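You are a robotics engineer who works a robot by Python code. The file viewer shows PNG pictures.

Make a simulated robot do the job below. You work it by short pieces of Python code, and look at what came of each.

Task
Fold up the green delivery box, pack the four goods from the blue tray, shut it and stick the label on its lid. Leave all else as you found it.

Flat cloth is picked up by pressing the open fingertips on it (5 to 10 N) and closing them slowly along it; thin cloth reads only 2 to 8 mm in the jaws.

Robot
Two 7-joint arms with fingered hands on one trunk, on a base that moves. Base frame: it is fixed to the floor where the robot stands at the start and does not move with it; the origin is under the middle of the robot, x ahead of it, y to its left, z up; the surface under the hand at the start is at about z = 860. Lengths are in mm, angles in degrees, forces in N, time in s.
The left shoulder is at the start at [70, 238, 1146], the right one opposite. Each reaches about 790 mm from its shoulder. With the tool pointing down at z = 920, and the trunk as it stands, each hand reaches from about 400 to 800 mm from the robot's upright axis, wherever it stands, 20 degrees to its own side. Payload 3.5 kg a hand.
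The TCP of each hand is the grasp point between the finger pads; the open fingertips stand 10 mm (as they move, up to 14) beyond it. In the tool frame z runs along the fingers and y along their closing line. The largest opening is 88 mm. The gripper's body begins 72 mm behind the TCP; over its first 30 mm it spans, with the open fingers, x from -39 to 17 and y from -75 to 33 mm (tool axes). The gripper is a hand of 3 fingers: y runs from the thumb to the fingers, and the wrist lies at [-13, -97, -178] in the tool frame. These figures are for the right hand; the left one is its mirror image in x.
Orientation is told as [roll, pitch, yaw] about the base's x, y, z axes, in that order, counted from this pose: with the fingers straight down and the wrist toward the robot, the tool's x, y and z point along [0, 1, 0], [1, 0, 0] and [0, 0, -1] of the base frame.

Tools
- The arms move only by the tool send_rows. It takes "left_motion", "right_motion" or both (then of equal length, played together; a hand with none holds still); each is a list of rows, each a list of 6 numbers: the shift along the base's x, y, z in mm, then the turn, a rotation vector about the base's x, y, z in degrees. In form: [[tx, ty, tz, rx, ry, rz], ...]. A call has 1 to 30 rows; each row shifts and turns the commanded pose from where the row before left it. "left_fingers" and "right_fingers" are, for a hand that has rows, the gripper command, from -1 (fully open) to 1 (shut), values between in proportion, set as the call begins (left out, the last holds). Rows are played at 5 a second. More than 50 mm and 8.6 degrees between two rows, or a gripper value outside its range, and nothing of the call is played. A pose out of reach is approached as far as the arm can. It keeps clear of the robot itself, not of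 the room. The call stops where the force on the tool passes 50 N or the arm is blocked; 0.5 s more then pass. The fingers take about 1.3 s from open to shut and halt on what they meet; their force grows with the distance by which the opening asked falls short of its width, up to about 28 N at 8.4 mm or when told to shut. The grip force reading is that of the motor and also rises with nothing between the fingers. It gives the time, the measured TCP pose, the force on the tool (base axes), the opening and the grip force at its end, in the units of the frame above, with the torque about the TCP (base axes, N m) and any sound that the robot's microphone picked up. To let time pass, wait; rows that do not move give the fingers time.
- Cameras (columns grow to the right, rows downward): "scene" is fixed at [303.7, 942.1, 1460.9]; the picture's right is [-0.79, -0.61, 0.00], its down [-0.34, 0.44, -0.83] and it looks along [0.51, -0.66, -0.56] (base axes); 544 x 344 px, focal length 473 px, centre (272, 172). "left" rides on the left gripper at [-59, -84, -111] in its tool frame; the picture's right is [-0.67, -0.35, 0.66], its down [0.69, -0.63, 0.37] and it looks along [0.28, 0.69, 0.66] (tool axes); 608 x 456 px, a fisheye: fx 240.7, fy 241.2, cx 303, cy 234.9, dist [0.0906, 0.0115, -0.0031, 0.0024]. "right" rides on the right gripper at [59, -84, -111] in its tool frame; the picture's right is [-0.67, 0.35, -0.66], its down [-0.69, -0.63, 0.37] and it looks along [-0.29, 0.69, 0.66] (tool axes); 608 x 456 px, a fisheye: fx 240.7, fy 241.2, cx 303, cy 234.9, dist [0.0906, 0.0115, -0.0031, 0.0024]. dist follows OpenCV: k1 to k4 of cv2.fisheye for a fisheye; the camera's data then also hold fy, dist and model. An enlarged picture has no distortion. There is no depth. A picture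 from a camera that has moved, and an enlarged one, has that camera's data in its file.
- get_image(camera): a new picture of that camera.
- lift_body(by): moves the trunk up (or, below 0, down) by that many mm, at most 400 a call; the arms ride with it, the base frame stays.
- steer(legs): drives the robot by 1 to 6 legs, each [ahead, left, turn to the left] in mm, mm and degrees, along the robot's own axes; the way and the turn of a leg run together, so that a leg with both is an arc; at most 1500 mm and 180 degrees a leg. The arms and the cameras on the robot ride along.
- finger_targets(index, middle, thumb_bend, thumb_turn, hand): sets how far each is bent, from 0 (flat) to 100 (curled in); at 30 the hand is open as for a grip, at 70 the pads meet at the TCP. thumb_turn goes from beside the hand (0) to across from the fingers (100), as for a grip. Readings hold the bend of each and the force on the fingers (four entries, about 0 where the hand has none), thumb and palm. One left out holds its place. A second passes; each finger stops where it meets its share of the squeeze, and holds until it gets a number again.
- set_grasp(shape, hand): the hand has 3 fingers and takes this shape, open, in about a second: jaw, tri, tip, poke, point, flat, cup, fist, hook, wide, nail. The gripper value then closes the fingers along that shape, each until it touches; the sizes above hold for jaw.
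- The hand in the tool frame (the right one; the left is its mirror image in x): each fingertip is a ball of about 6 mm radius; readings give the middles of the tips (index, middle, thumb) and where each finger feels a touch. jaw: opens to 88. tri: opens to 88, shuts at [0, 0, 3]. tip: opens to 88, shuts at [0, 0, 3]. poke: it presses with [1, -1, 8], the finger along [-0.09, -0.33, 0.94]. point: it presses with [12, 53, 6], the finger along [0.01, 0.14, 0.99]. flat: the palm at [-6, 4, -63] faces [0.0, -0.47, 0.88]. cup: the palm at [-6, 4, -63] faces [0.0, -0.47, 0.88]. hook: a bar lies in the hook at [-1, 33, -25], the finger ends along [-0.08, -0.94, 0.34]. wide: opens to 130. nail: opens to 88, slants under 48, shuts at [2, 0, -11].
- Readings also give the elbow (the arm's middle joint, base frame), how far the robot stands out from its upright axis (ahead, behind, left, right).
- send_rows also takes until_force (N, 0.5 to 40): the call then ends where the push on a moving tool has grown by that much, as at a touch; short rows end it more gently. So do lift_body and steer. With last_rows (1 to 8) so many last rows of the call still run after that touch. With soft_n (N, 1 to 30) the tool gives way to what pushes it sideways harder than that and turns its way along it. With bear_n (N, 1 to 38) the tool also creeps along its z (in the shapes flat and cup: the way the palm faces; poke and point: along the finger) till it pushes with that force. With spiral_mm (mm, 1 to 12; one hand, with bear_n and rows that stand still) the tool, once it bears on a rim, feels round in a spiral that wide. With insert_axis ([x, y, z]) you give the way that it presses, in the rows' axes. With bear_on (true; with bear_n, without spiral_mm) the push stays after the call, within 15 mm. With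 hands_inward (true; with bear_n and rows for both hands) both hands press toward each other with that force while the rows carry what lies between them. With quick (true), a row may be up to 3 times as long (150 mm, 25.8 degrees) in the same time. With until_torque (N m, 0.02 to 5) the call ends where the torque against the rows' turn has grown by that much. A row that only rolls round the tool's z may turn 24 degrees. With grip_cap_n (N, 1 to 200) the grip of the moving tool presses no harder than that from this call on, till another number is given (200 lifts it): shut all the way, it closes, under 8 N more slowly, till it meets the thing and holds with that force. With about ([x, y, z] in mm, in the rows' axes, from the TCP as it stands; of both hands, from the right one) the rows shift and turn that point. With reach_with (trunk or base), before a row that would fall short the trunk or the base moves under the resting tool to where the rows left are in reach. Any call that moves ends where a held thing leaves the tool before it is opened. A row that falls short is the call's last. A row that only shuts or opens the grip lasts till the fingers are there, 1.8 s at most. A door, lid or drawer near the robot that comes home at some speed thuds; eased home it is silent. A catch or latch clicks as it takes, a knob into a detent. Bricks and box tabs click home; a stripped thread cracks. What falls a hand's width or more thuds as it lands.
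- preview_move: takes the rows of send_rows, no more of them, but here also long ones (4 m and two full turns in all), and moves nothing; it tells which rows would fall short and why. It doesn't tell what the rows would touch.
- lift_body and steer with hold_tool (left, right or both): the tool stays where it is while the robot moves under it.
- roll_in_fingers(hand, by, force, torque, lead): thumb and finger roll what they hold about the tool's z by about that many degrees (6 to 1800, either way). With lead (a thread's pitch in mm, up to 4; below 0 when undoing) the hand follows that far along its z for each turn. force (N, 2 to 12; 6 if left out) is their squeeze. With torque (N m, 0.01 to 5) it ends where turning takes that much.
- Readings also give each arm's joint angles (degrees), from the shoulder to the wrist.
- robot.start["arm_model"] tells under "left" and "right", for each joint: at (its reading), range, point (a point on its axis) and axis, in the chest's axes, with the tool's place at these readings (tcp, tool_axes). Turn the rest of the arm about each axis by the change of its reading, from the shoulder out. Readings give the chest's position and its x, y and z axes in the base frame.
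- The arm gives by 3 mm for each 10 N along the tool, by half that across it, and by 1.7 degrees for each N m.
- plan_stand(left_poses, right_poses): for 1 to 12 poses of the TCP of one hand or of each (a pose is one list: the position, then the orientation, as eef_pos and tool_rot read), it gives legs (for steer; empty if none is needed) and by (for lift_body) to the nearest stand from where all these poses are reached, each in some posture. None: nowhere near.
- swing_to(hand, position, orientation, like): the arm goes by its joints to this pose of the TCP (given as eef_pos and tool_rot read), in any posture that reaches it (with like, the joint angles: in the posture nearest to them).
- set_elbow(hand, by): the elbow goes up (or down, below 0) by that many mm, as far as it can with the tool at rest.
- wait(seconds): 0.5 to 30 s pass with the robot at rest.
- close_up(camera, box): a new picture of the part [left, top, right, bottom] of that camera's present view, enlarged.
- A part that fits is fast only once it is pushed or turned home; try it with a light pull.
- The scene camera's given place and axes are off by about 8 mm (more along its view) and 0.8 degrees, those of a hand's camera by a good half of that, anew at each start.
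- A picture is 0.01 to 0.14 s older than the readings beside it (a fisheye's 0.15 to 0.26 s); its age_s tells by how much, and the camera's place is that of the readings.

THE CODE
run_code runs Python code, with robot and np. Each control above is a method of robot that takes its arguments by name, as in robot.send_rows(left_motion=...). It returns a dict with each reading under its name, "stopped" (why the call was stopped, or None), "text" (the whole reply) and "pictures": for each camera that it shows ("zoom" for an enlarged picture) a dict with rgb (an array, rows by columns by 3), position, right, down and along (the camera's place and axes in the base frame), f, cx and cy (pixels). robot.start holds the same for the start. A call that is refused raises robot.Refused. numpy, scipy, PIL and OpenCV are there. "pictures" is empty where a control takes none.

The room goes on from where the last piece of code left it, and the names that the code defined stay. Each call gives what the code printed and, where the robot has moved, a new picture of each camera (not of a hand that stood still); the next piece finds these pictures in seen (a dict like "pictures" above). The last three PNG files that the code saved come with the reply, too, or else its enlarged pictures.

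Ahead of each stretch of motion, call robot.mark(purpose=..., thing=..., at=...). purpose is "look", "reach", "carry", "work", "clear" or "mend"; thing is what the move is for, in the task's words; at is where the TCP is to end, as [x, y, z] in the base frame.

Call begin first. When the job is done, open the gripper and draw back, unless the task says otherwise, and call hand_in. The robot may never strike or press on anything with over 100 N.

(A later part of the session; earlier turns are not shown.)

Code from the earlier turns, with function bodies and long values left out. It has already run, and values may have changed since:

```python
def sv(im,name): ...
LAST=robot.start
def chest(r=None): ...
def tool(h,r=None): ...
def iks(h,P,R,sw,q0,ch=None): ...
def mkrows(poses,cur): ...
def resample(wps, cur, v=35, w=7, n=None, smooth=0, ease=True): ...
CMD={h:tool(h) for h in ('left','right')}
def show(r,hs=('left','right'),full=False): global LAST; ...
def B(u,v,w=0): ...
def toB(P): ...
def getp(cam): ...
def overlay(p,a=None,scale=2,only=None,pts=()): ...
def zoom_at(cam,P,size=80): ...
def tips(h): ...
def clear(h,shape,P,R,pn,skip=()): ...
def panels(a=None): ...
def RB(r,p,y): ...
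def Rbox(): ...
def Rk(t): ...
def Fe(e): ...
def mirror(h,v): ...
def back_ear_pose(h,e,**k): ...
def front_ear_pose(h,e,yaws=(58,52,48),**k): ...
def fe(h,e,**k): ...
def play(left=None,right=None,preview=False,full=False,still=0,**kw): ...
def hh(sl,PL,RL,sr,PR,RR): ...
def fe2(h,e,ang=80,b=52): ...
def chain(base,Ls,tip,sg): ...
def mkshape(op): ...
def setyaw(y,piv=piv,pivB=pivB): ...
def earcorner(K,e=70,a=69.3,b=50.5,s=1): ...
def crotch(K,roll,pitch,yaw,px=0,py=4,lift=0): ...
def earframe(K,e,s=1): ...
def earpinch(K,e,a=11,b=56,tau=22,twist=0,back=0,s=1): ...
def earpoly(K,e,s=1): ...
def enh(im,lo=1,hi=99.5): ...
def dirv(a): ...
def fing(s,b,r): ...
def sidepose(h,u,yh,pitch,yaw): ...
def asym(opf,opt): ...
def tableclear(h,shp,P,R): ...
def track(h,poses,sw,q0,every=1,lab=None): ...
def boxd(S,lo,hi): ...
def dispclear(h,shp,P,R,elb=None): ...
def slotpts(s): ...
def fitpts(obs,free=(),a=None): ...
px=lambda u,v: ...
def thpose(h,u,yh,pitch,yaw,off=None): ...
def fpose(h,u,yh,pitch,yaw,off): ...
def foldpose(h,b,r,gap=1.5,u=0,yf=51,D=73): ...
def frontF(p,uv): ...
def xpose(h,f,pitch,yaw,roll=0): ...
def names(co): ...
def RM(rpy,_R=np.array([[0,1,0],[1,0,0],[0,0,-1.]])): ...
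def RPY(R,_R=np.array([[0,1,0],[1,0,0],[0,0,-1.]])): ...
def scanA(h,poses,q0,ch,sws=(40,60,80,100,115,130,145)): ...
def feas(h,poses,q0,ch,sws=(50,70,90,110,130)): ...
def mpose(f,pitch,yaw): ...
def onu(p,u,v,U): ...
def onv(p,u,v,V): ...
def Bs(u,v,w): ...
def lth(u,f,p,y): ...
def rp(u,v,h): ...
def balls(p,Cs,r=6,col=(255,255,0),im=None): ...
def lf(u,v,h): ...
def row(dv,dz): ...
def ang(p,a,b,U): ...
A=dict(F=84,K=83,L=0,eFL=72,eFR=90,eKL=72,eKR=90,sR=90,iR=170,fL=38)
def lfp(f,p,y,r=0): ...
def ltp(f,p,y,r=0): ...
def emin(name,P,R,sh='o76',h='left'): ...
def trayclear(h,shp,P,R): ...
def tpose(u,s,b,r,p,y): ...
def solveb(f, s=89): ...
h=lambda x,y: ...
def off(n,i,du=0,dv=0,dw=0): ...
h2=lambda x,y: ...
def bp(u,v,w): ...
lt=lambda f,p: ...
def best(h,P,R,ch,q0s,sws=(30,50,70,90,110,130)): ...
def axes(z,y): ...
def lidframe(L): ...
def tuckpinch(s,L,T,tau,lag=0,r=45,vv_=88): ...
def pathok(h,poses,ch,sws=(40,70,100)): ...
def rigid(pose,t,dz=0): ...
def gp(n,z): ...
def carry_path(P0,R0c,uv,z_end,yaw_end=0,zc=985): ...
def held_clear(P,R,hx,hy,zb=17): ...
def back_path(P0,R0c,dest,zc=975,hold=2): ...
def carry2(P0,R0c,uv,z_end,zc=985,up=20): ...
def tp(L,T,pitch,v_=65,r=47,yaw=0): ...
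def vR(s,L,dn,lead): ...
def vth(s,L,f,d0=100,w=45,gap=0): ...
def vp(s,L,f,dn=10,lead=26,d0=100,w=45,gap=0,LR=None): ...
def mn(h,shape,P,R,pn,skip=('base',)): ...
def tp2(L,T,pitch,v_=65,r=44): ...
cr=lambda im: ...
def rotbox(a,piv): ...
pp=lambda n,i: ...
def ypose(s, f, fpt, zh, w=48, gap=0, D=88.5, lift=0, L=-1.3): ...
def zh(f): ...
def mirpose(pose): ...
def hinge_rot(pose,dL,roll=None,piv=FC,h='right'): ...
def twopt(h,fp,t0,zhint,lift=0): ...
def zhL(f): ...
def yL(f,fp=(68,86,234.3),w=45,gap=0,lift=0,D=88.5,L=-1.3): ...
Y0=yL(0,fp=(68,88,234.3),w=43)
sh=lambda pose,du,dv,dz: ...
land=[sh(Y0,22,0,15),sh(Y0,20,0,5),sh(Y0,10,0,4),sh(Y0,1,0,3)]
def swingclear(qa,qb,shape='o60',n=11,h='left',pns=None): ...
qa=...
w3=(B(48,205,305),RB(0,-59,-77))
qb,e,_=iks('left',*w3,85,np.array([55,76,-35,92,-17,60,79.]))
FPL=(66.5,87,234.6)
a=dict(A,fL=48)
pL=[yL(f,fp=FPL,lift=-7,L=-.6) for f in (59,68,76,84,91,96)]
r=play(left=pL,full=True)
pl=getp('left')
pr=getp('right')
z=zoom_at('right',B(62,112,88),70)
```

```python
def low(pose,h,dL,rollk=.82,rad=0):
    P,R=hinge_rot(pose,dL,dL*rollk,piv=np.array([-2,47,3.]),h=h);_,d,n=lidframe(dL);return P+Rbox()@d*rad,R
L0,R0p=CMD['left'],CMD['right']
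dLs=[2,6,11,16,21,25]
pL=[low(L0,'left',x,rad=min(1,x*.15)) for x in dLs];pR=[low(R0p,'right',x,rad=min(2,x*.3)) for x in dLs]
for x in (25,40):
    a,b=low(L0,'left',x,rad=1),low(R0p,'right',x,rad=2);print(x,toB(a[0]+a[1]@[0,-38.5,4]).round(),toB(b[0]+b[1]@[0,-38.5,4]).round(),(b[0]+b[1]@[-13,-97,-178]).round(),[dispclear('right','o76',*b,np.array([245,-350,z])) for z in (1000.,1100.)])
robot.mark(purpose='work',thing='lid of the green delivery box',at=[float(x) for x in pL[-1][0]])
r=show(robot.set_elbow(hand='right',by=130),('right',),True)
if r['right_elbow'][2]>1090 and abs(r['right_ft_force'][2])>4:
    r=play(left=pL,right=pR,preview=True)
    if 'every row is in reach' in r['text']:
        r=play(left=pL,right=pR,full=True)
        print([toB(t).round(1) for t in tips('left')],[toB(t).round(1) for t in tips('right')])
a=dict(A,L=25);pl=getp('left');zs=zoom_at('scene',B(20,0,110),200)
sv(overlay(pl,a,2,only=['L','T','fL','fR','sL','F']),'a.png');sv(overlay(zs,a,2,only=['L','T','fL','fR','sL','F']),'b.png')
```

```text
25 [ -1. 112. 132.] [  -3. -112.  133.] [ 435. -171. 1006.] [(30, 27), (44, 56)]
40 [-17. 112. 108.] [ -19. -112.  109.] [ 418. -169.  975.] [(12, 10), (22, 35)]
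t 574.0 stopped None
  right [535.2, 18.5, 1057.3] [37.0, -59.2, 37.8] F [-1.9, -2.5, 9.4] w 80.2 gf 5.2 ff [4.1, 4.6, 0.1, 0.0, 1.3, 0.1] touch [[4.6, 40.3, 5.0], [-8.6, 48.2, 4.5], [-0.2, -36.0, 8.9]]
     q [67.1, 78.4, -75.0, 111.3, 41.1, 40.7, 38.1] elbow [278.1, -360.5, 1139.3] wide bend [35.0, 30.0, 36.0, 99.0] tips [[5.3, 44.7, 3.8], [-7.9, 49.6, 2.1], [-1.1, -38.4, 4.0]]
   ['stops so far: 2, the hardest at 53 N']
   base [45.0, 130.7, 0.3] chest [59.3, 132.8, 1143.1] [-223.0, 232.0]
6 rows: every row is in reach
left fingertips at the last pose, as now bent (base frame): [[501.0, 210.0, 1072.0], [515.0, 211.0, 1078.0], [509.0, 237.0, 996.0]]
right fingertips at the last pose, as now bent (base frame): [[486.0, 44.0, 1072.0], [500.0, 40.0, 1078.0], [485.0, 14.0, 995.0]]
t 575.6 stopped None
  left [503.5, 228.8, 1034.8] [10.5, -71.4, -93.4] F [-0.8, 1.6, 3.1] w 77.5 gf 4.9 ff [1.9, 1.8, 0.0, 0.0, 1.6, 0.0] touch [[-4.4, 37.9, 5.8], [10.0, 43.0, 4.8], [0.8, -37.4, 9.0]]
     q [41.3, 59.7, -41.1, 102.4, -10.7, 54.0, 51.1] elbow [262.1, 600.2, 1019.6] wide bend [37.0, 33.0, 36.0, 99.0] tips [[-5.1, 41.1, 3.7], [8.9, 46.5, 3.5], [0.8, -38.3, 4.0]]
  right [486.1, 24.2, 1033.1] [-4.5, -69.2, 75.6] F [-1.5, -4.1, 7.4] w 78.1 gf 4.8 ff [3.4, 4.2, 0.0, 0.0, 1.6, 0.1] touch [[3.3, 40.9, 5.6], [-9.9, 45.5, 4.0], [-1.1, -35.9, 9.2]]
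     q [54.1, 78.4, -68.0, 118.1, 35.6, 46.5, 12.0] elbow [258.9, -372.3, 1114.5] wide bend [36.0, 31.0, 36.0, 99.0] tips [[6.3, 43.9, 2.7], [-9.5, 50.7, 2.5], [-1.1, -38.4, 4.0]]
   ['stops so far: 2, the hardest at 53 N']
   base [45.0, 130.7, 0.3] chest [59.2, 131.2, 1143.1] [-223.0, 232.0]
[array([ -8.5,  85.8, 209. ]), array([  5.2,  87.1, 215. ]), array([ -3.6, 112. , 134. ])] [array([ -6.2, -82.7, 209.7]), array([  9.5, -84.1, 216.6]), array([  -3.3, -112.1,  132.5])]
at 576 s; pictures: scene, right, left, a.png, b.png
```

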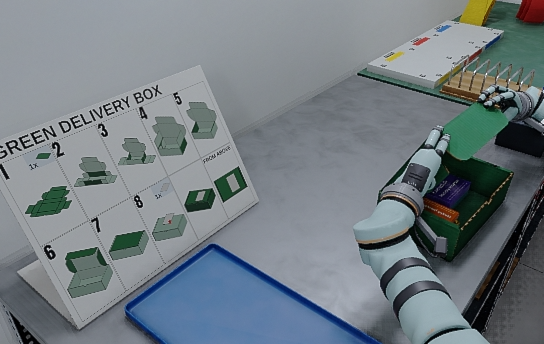

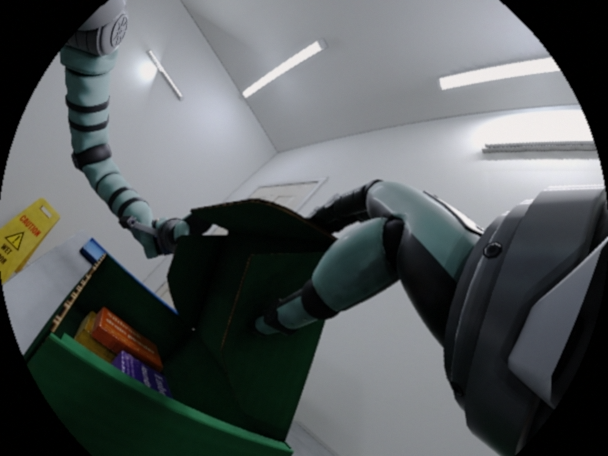

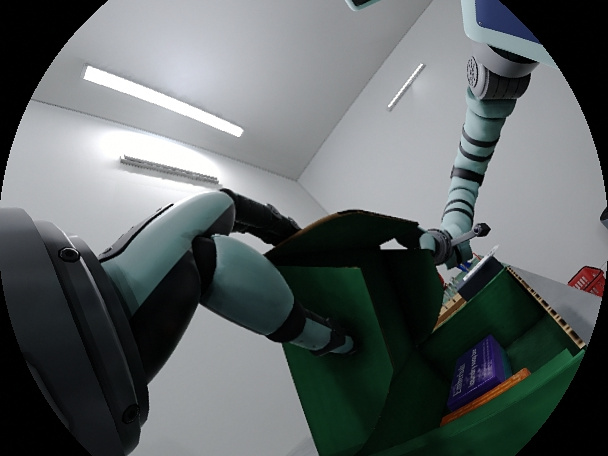

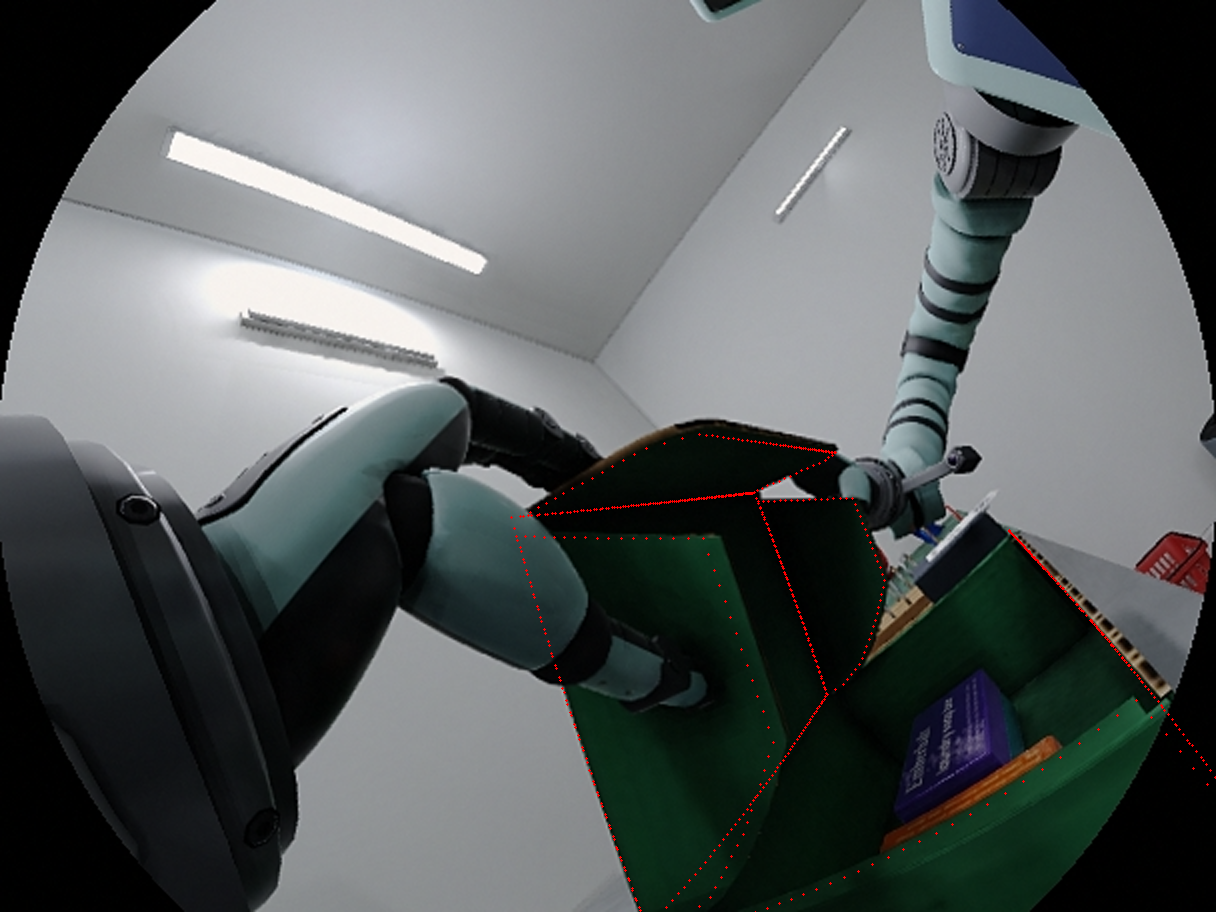

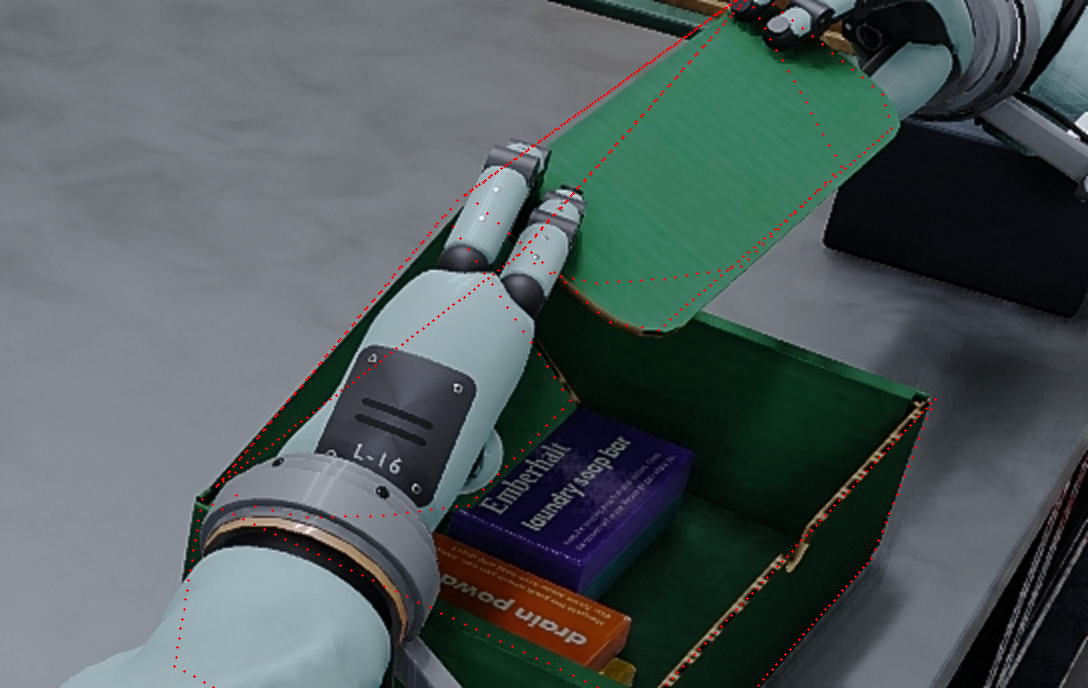

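```python
dLs=[28,32,36,39,41]
pL=[low(L0,'left',x,rad=-.5) for x in dLs];pR=[low(R0p,'right',x,rad=2.3) for x in dLs]
a=dict(A,L=41,fL=97,fR=97,T=90);pn=panels(a)
print(clear('right','o76',*pR[-1],pn,skip=('fR','T')),clear('left','o76',*pL[-1],pn,skip=('fL','T')),dispclear('right','o76',*pR[-1],np.array([245,-360,1080.])))
r=play(left=pL,right=pR,full=True)
print([toB(t).round(1) for t in tips('left')],[toB(t).round(1) for t in tips('right')])
a=dict(a,L=42);pl=getp('left');pr=getp('right');zs=zoom_at('scene',B(0,0,110),200)
sv(overlay(pl,a,2,only=['L','T','fL','fR','sL','F']),'a.png');sv(overlay(zs,a,2,only=['L','T','fL','fR','sL','F']),'b.png');sv(overlay(pr,a,2,only=['L','T','fL','fR','sR','F']),'c.png')
```

```text
{'idx': ('L', 13), 'mid': ('L', -1), 'th': ('iR', 20), 'palm': ('L', 43), 'body': ('table', 61)} {'idx': ('L', 14), 'mid': ('L', 0), 'th': ('iL', 17), 'palm': ('L', 45), 'body': ('table', 52)} (20, 30)
t 577.1 stopped None
  left [483.4, 232.1, 1006.9] [47.2, -67.7, -128.4] F [-2.6, 2.9, 3.5] w 77.5 gf 4.8 ff [1.9, 1.9, 0.0, 0.1, 1.5, 0.0] touch [[-4.5, 37.7, 4.3], [9.8, 42.4, 5.6], [1.4, -37.1, 8.8]]
     q [35.9, 56.7, -39.1, 101.5, -18.0, 62.6, 35.7] elbow [253.4, 597.0, 993.7] wide bend [37.0, 34.0, 36.0, 99.0] tips [[-5.1, 41.1, 3.7], [9.7, 45.4, 2.6], [0.8, -38.3, 4.0]]
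  right [461.3, 27.1, 1006.5] [-39.4, -67.1, 107.9] F [-1.3, -0.6, 2.4] w 77.6 gf 4.0 ff [1.7, 1.3, 0.1, 0.0, 1.2, 0.1] touch [[3.9, 38.1, 6.4], [-10.6, 41.9, 5.8], [-0.1, -36.2, 9.0]]
     q [47.1, 76.4, -66.0, 118.7, 27.6, 50.9, -2.0] elbow [245.6, -375.2, 1087.0] wide bend [37.0, 33.0, 36.0, 99.0] tips [[5.1, 42.0, 4.2], [-9.3, 46.2, 3.4], [-1.2, -39.2, 4.6]]
   ['stops so far: 2, the hardest at 53 N']
   base [45.1, 130.7, 0.3] chest [60.9, 131.5, 1144.2] [-223.0, 232.0]
[array([-37.4,  87.3, 179.3]), array([-24.7,  89.8, 187.6]), array([-15.3, 113.4, 107.4])] [array([-38. , -81.4, 179.4]), array([-25.4, -84. , 187. ]), array([ -19.5, -111.5,  106. ])]
at 577 s; pictures: scene, right, left, a.png, b.png, c.png
```

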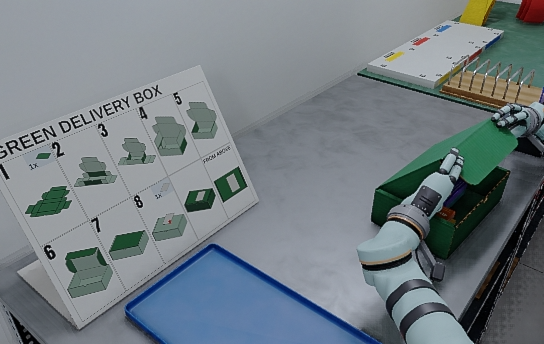

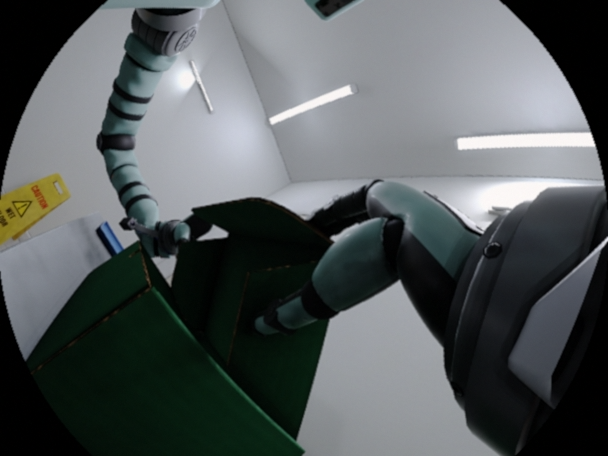

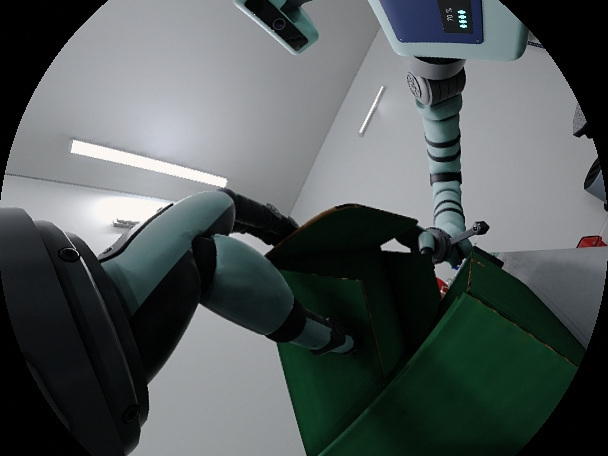

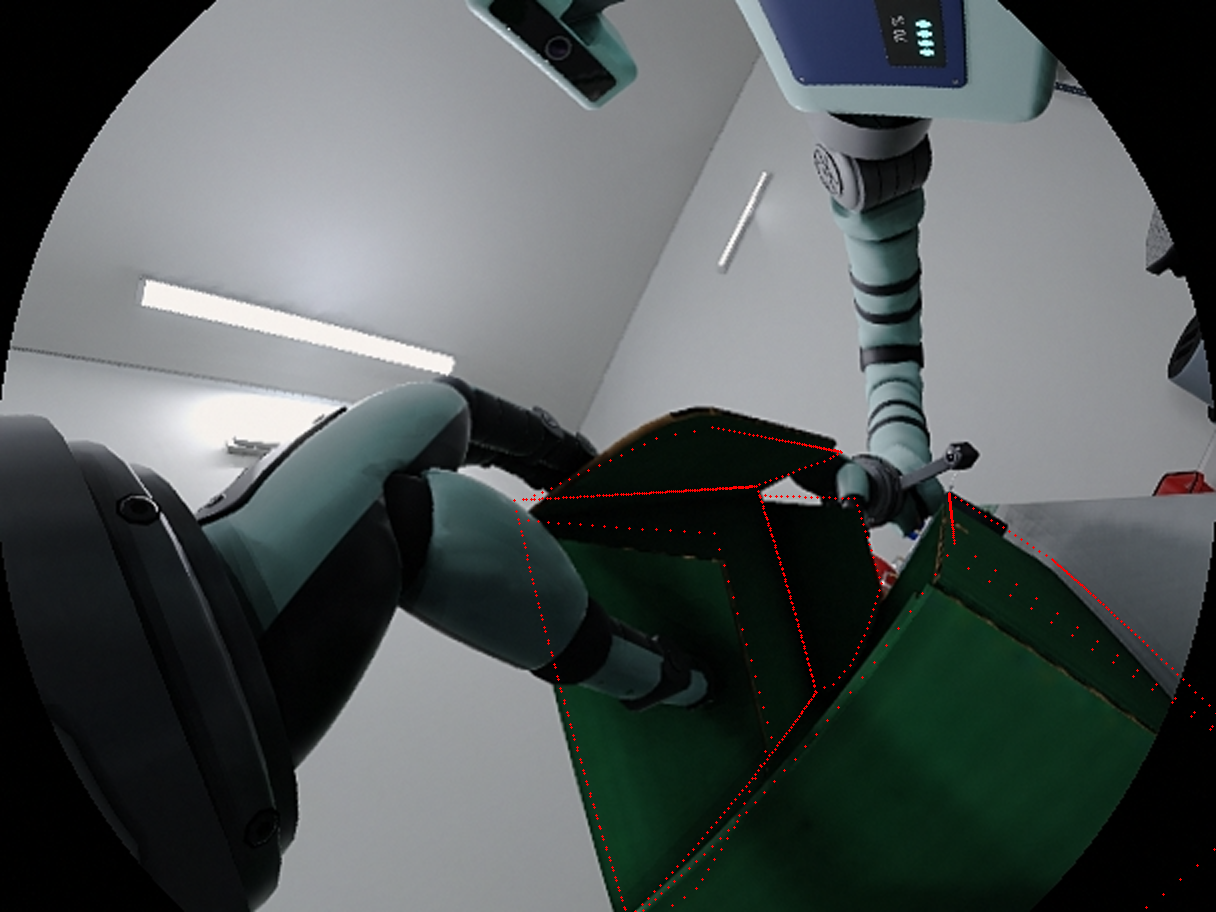

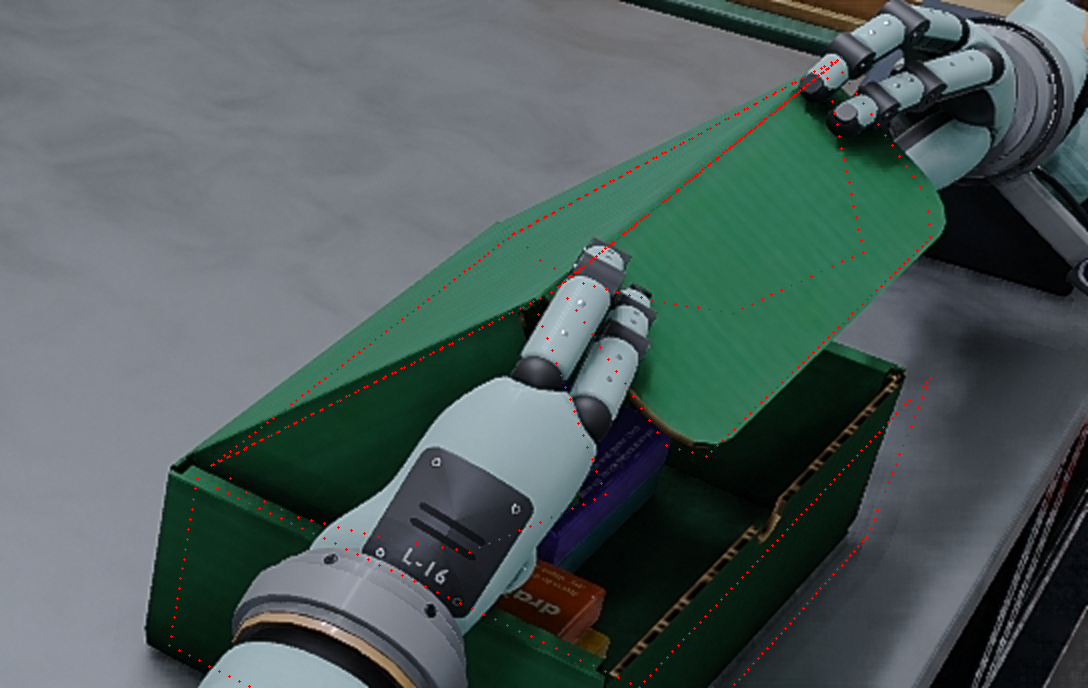

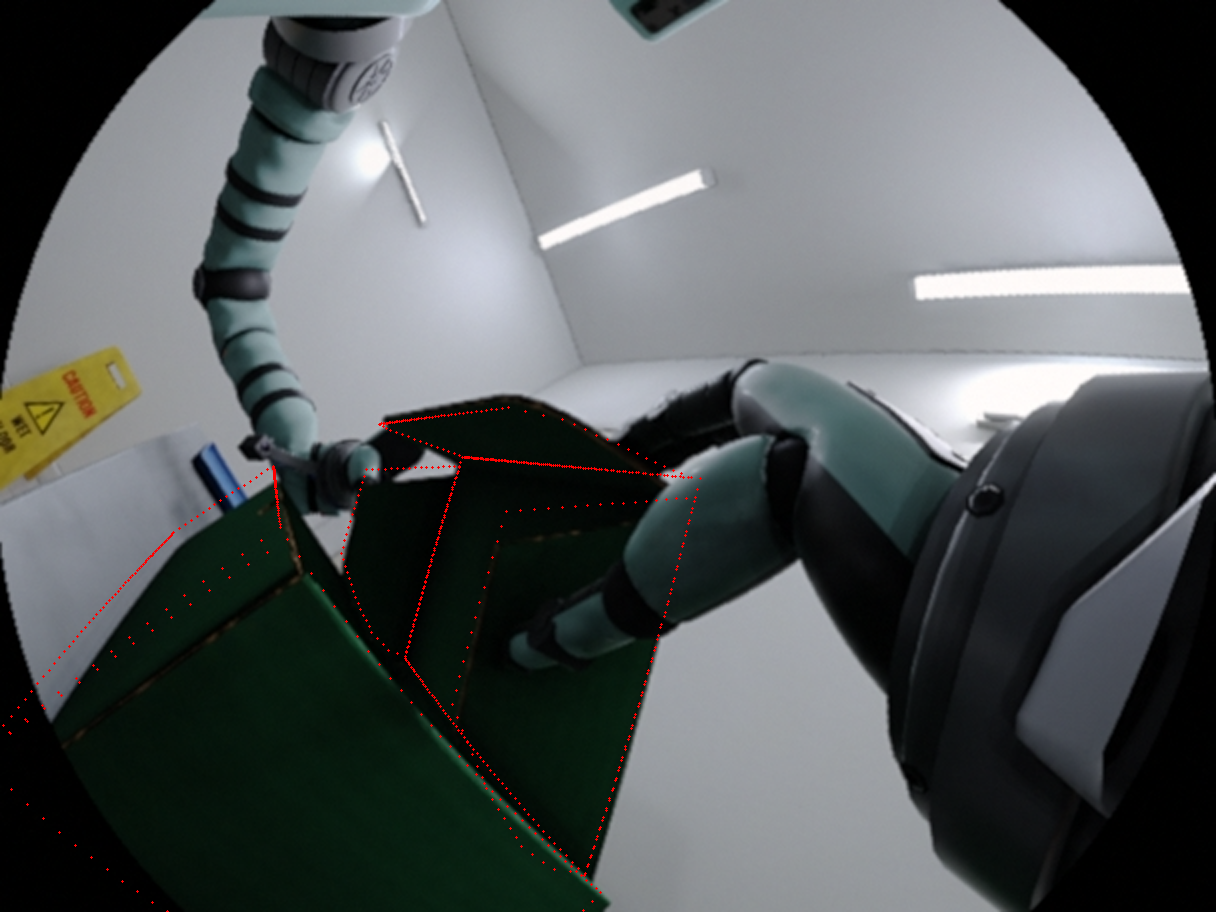

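```python
obs=[(zs,bp(80,124.3,-2.5),h2(146,643)),(zs,bp(80,124.3,76),h2(168,470)),(zs,bp(-82.5,-122.7,75),h2(903,373)),(zs,bp(-82.5,122.7,75),h2(612,682)),(zs,pp('L',2),h2(545,298)),(zs,pp('T',3),h2(716,443)),(zs,pp('T',4),h2(943,228)),
(pl,bp(-82.5,122.7,75),h2(937,583)),(pr,bp(-82.5,-122.7,75),h2(299,572)),(pl,pp('L',3),h2(760,492)),(pr,pp('L',2),h2(460,462)),(pl,pp('fL',5),h2(724,560)),(pr,pp('fR',5),h2(495,543))]
a=fitpts(obs,('L','T','fL','fR'),dict(A,L=44,T=82,fL=97,fR=97));A.update(a)
print([toB(t).round(1) for t in tips('left')],[toB(t).round(1) for t in tips('right')])
sv(overlay(zs,A,2,only=['L','T','fL','fR','sL','F']),'b.png')
def OFF(w): return np.array([2,w/2+6,3.]),np.array([0,-(w/2+6.5),2.5])   # left hand: finger centre, thumb
def vpose(L,a_,gap,below,vf,w,zhint,dv=32):
    o,d,n=lidframe(L);f=o+(154-a_)*d+(7.6+gap)*n+[0,vf,0];D=w+12.5;ip=np.sqrt(D**2-dv**2);b=np.radians(below)
    t=f+np.array([-ip*np.cos(b),dv,-ip*np.sin(b)]);y=(f-t)/D;z=np.array(zhint,float);z-=y*(z@y);z/=np.linalg.norm(z);R=Rbox()@np.c_[np.cross(y,z),y,z]
    Fc,Tt=OFF(w);P=B(*f)-R@Fc;nn=Rbox()@n;P=P+nn*abs(7*(R[:,0]@nn));return P,R
def tuckangle(P,R,w,L):
    t=toB(P+R@OFF(w)[1]);o,d,n=lidframe(L);e=(t-o-154*d)[[0,2]];r_=np.linalg.norm(e);return round(float(np.degrees(np.arctan2(-e[0],e[1]))+np.degrees(np.arcsin(7.6/r_))-L),1),round(float(r_))
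ch=chest();Ln=A['L']-0.4
for zhv in ((0,-.9,-.4),(0,-.7,-.7),(0,-.4,-.9)):
    sq=[CMD['left'],vpose(Ln,0,12,60,96,82,(.1,-.9,-.35)),vpose(Ln,22,9,20,95,82,zhv),vpose(Ln,20,8,3,75,56,zhv),vpose(Ln,20,0,14,50,56,zhv),vpose(Ln,20,0,28,50,56,zhv),vpose(66,20,0,52,50,56,zhv),vpose(90,20,0,20,50,56,zhv)]
    print(zhv,[RPY(x[1]).round().tolist() for x in sq[2:]]);q=np.array(LAST['left_joint angles']);track('left',sq,75,q)
```

```text
pose [507.41, 125.66, -5.14, 44.23, 77.79, 103.84, 101.69] res [-0.9, 0.3, 1.8, 0.0, 0.7, -1.3, 0.3, -2.3, -5.1, 1.0, 1.5, 1.7, -0.7, -0.5, -2.4, -0.5, 2.1, -3.5, -1.3, 1.2, -0.2, 1.0, 0.3, 0.6, 0.6, -1.9]
[array([-45.8,  86.4, 179.3]), array([-33.1,  88.9, 187.6]), array([-23.7, 112.5, 107.4])] [array([-47. , -82.3, 179.4]), array([-34.4, -84.9, 187. ]), array([ -28.6, -112.5,  106. ])]
(0, -0.9, -0.4) [[-60.0, -19.0, -26.0], [-62.0, -3.0, -33.0], [-59.0, -12.0, -34.0], [-54.0, -25.0, -36.0], [-44.0, -44.0, -46.0], [-57.0, -18.0, -34.0]]
0 [ 483.   230.8 1004.9] [  46.6  -67.8 -127.5] q [ 37.  57. -42. 101. -16.  63.  34.] 0.0 elb [ 253.  597. 1000.]
1 [ 483.5  242.4 1028.4] [-43.9 -54.6 -40.9] q [ 33.  64. -33. 112. -20.  37.  94.] 0.0 elb [ 229.  621. 1020.]
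2 [ 478.1  241.5 1034.2] [-60.2 -18.8 -26.1] q [ 39.  71. -33. 119. -57.  30. 172.] 0.0 elb [ 236.  635. 1063.]
3 [ 487.6  220.3 1049.4] [-62.2  -2.7 -33. ] q [ 70.  75. -63. 111. -41.  38. 172.] 0.1 elb [ 292.  615. 1146.]
4 [ 479.2  196.  1037.5] [-58.6 -12.4 -33.7] q [ 62.  71. -56. 115. -48.  30. 172.] 0.1 elb [ 292.  612. 1113.]
5 [ 480.1  196.1 1029.6] [-54.3 -24.5 -36. ] q [ 47.  63. -39. 115. -62.  34. 165.] 0.0 elb [ 275.  606. 1048.]
6 [455.3 198.6 979.4] [-44.5 -44.2 -45.8] q [ 36.  60. -41. 114. -35.  33. 111.] 0.0 elb [ 246.  607. 1009.]
7 [431.9 200.3 944.4] [-56.7 -17.6 -34.5] q [ 34.  61. -41. 119. -69.  32. 166.] 0.0 elb [ 234.  613. 1008.]
(0, -0.7, -0.7) [[-41.0, -19.0, -26.0], [-41.0, -3.0, -33.0], [-39.0, -12.0, -34.0], [-37.0, -25.0, -36.0], [-33.0, -44.0, -46.0], [-38.0, -18.0, -34.0]]
0 [ 483.   230.8 1004.9] [  46.6  -67.8 -127.5] q [ 37.  57. -42. 101. -16.  63.  34.] 0.0 elb [ 253.  597. 1000.]
1 [ 483.5  242.4 1028.4] [-43.9 -54.6 -40.9] q [ 33.  64. -33. 112. -20.  37.  94.] 0.0 elb [ 229.  621. 1020.]
2 [ 476.7  240.7 1033.7] [-41.3 -18.8 -26.1] q [ 93.  88. -95. 130. -39.   2. 172.] 0.2 elb [ 254.  629. 1223.]
3 [ 485.6  219.4 1048.6] [-40.9  -2.7 -33. ] q [ 115.   78. -110.  118.  -34.   23.  172.] 0.3 elb [ 294.  585. 1273.]
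4 [ 477.4  195.2 1036.8] [-39.1 -12.4 -33.7] q [ 109.   77. -107.  124.  -35.    7.  172.] 0.2 elb [ 301.  587. 1257.]
5 [ 479.4  195.3 1029.7] [-37.4 -24.5 -36. ] q [ 87.  79. -86. 126. -49.   3. 172.] 0.2 elb [ 293.  611. 1197.]
6 [454.5 198.2 978.8] [-32.9 -44.2 -45.8] q [ 34.  63. -39. 123. -53.  19. 129.] 0.0 elb [ 232.  617. 1014.]
7 [431.2 199.5 943.2] [-38.4 -17.6 -34.5] q [ 36.  64. -40. 130.  82. -35.  42.] 0.0 elb [ 240.  618. 1024.]
(0, -0.4, -0.9) [[-23.0, -19.0, -26.0], [-21.0, -3.0, -33.0], [-21.0, -12.0, -34.0], [-21.0, -25.0, -36.0], [-20.0, -44.0, -46.0], [-21.0, -18.0, -34.0]]
0 [ 483.   230.8 1004.9] [  46.6  -67.8 -127.5] q [ 37.  57. -42. 101. -16.  63.  34.] 0.0 elb [ 253.  597. 1000.]
1 [ 483.5  242.4 1028.4] [-43.9 -54.6 -40.9] q [ 33.  64. -33. 112. -20.  37.  94.] 0.0 elb [ 229.  621. 1020.]
2 [ 476.   239.6 1033.6] [-22.6 -18.8 -26.1] q [ 48.  70. -30. 136.  76. -59.  71.] 0.0 elb [ 263.  625. 1081.]
3 [ 484.4  218.4 1048.1] [-21.3  -2.7 -33. ] q [ 67.  64. -39. 123. 103. -76.  67.] 0.0 elb [ 323.  587. 1116.]
4 [ 477.1  194.2 1037. ] [-20.9 -12.4 -33.7] q [ 62.  63. -40. 130.  87. -66.  69.] 0.0 elb [ 317.  589. 1097.]
5 [ 479.5  194.4 1030.3] [-20.8 -24.5 -36. ] q [ 53.  65. -39. 133.  71. -50.  62.] 0.0 elb [ 290.  605. 1074.]
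6 [454.2 197.6 979.2] [-20.2 -44.2 -45.8] q [ 32.  64. -39. 131.  63. -13.  22.] 0.0 elb [ 225.  622. 1018.]
7 [430.6 198.5 941.3] [-20.8 -17.6 -34.5] q [ 43.  63. -45. 139.  57. -53.  69.] 0.0 elb [ 262.  610. 1034.]
at 577 s; pictures: b.png
```

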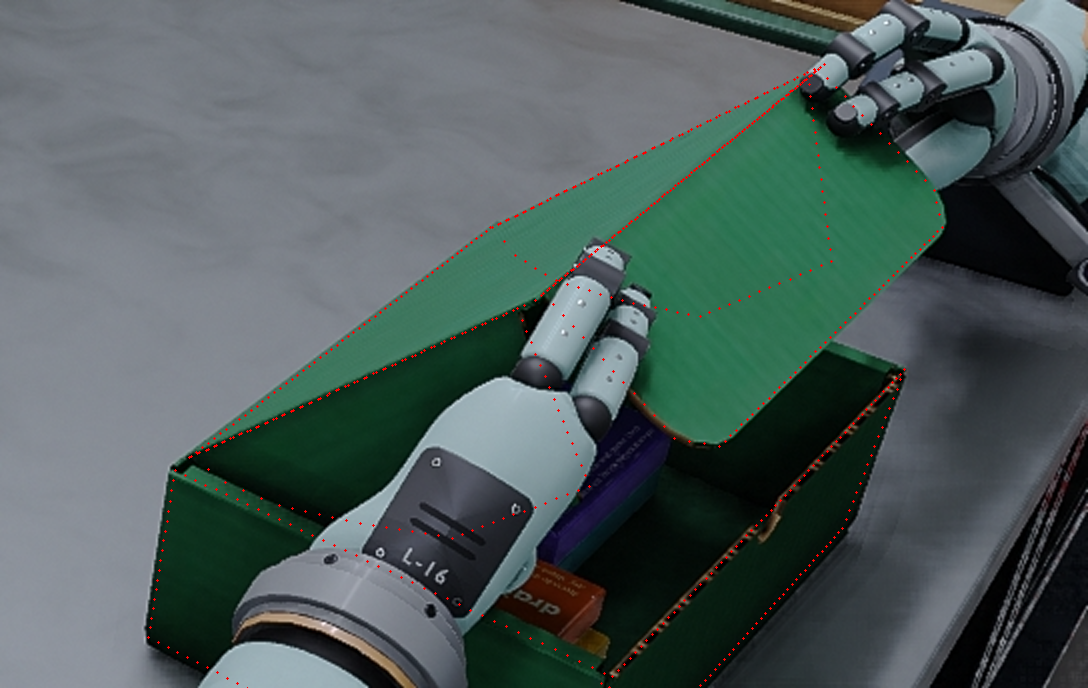

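```python
print(A)
for dv,w in ((45,62),(58,70)):
  for zhv in ((0,-.9,-.15),(0,-.9,-.45)):
    sq=[CMD['left'],vpose(Ln,0,12,60,92,86,(.1,-.9,-.35),40),vpose(Ln,22,9,22,78,86,zhv,52),vpose(Ln,20,8,6,25,w,zhv,dv),vpose(Ln,20,0,14,0,w,zhv,dv),vpose(Ln,20,0,28,0,w,zhv,dv),vpose(66,20,0,52,0,w,zhv,dv),vpose(80,20,0,25,0,w,zhv,dv),vpose(90,20,0,20,0,w,zhv,dv)]
    o=[]
    for sw in (60,85):
        q=np.array(LAST['left_joint angles']);oo=[]
        for P,R in sq[1:]:
            q,e,pts=iks('left',P,R,sw,q,ch);oo.append((int(q[5]),int(q[6])))
        o.append(oo)
    print(dv,zhv,np.round(sq[4][1][:,2],2),'wrist',(sq[-1][0]+sq[-1][1]@[13,-97,-178]).round(),'\n  ',o[0],'\n  ',o[1],mn('left','o60',*sq[-1],panels(dict(A,L=90,T=88,fL=90,fR=90)),skip=('base','L')))
```

```text
{'F': 88, 'K': 89.6, 'L': np.float64(44.23227005331306), 'eFL': 90, 'eFR': 90, 'eKL': 90, 'eKR': 90, 'sR': 90, 'iR': 180, 'fL': np.float64(103.84104973553474), 'sL': 90, 'iL': 180, 'T': np.float64(77.78578715520796), 'fR': np.float64(101.68659495239075)}
45 (0, -0.9, -0.15) [-0.6 -0.7 -0.3] wrist [468. 354. 974.] 
   [(46, 116), (62, 158), (57, 171), (56, 171), (55, 159), (51, 130), (52, 156), (53, 157)] 
   [(37, 84), (49, 139), (50, 160), (43, 154), (40, 139), (37, 105), (36, 134), (37, 136)] ('body', 'sL', -8)
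45 (0, -0.9, -0.45) [-0.5 -0.7 -0.6] wrist [ 442.  345. 1018.] 
   [(46, 116), (60, 169), (42, 171), (33, 171), (42, 171), (43, 141), (35, 171), (31, 171)] 
   [(37, 84), (39, 156), (42, 171), (33, 171), (30, 163), (24, 114), (25, 165), (26, 168)] ('th', 'F', 13)
58 (0, -0.9, -0.15) [-0.7 -0.6 -0.4] wrist [492. 353. 986.] 
   [(46, 116), (62, 158), (75, 168), (69, 165), (66, 154), (59, 132), (63, 152), (64, 153)] 
   [(37, 84), (49, 139), (62, 154), (55, 150), (51, 139), (43, 114), (46, 137), (47, 138)] ('body', 'sL', -1)
58 (0, -0.9, -0.45) [-0.5 -0.6 -0.7] wrist [ 462.  344. 1031.] 
   [(46, 116), (60, 169), (67, 171), (56, 171), (62, 165), (52, 141), (59, 165), (60, 166)] 
   [(37, 84), (39, 156), (57, 166), (48, 167), (41, 156), (32, 125), (35, 158), (36, 160)] ('th', 'F', 10)
at 577 s; pictures: none, as the robot has not moved
```

```python
ZH=(0,-.9,-.33);WV=57;DV=44
K1=vpose(Ln,-2,14,62,92,86,(.15,-.9,-.35),42)
K2=vpose(Ln,6,14,27,86,WV,ZH,DV)
K0=(CMD['left'][0]+Rbox()@np.array([-5,6,7]),CMD['left'][1])
pL=resample([K0,K1,K2],CMD['left'],v=14,w=7.5,smooth=1,ease=False)
pn=panels(dict(A,fL=90,T=74))
for P,R in pL: print(toB(P).round(),toB(P+R@OFF(86)[1]).round(),clear('left','o88',P,R,pn,skip=('base',)))
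r=play(left=pL,preview=True)
```

```text
[-37. 108. 148.] [-28. 121. 102.] {'idx': ('T', 9), 'mid': ('T', 6), 'th': ('fL', 2), 'palm': ('T', 48), 'body': ('table', 62)}
[-37. 110. 153.] [-34. 125. 106.] {'idx': ('T', 11), 'mid': ('T', 7), 'th': ('fL', 6), 'palm': ('L', 49), 'body': ('fL', 79)}
[-36. 111. 157.] [-39. 127. 110.] {'idx': ('T', 11), 'mid': ('T', 8), 'th': ('fL', 8), 'palm': ('L', 49), 'body': ('fL', 81)}
[-35. 112. 160.] [-44. 130. 115.] {'idx': ('T', 11), 'mid': ('T', 12), 'th': ('fL', 10), 'palm': ('L', 49), 'body': ('fL', 82)}
[-34. 114. 164.] [-49. 132. 120.] {'idx': ('T', 13), 'mid': ('T', 16), 'th': ('fL', 12), 'palm': ('L', 50), 'body': ('fL', 84)}
[-33. 114. 168.] [-53. 133. 127.] {'idx': ('T', 16), 'mid': ('L', 21), 'th': ('fL', 14), 'palm': ('L', 51), 'body': ('L', 84)}
[-32. 114. 171.] [-57. 135. 134.] {'idx': ('T', 19), 'mid': ('L', 23), 'th': ('fL', 18), 'palm': ('L', 52), 'body': ('L', 83)}
[-32. 113. 176.] [-60. 136. 142.] {'idx': ('T', 22), 'mid': ('L', 25), 'th': ('fL', 22), 'palm': ('L', 53), 'body': ('L', 81)}
[-31. 112. 180.] [-62. 137. 151.] {'idx': ('T', 24), 'mid': ('L', 26), 'th': ('fL', 26), 'palm': ('L', 54), 'body': ('L', 80)}
[-31. 111. 184.] [-64. 138. 160.] {'idx': ('L', 26), 'mid': ('L', 26), 'th': ('T', 25), 'palm': ('L', 56), 'body': ('L', 79)}
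[-30. 109. 188.] [-65. 139. 169.] {'idx': ('L', 27), 'mid': ('L', 26), 'th': ('T', 25), 'palm': ('L', 57), 'body': ('L', 79)}
11 rows: every row is in reach
left fingertips at the last pose, as now bent (base frame): [[508.0, 204.0, 1068.0], [520.0, 205.0, 1060.0], [461.0, 262.0, 1035.0]]
at 577 s; pictures: scene
```

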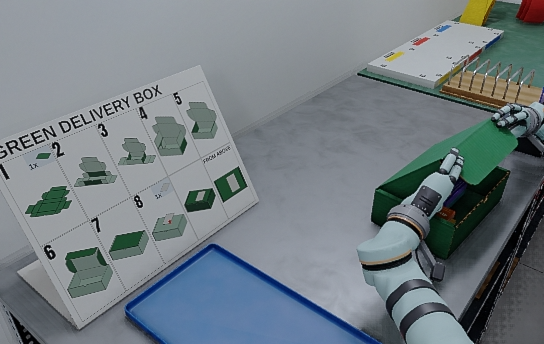

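```python
robot.mark(purpose='reach',thing='tuck flap of the lid',at=[float(x) for x in vpose(Ln,20,0,26,5,WV,ZH,DV)[0]])
r=play(left=pL,left_fingers=1-2*86/130,full=True);show(r,('right',))
print([toB(t).round(1) for t in tips('left')],[toB(t).round(1) for t in tips('right')])
a=dict(A,fL=90,T=74);pl=getp('left');pr=getp('right');zs=zoom_at('scene',B(0,0,110),200)
sv(overlay(pl,a,2,only=['L','T','fL','sL','F']),'a.png');sv(overlay(zs,a,2,only=['L','T','fL','sL','F']),'b.png');sv(overlay(pr,a,2,only=['L','T','fL','fR','sR','F']),'c.png')
```

```text
t 580.5 stopped None
  left [487.3, 236.7, 1051.3] [-51.7, -20.6, -47.9] F [0.3, -0.2, 0.8] w 84.9 gf 0.0 ff [0.0, 0.0, 0.0, 0.1, 0.0, 0.0] touch None
     q [80.9, 77.5, -78.7, 106.8, -16.3, 47.0, 123.0] elbow [298.4, 611.6, 1177.1] wide bend [32.0, 31.0, 32.0, 97.0] tips [[-4.6, 47.6, 2.8], [8.6, 49.1, 4.3], [0.1, -50.5, 0.5]]
   ['stops so far: 2, the hardest at 53 N']
   base [45.0, 130.7, 0.3] chest [60.4, 133.3, 1144.0] [-223.0, 232.0]
t 580.5 stopped None
  right [461.5, 27.1, 1006.5] [-39.2, -67.1, 107.8] F [-2.1, -1.0, 4.6] w 74.2 gf 1.4 ff [2.3, 1.3, 0.0, 0.0, 1.2, 0.1] touch [[5.1, 41.5, 4.3], [-8.7, 42.6, 5.1], [0.8, -37.2, 7.2]]
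   ['stops so far: 2, the hardest at 53 N']
[array([ -1.2,  75.3, 206.5]), array([  7.5,  76.8, 196.5]), array([-64.8, 140.5, 169.9])] [array([-48.4, -81.3, 183. ]), array([-35.1, -85. , 187.6]), array([ -30.1, -113.6,  105.2])]
at 581 s; pictures: scene, right, left, a.png, b.png, c.png
```

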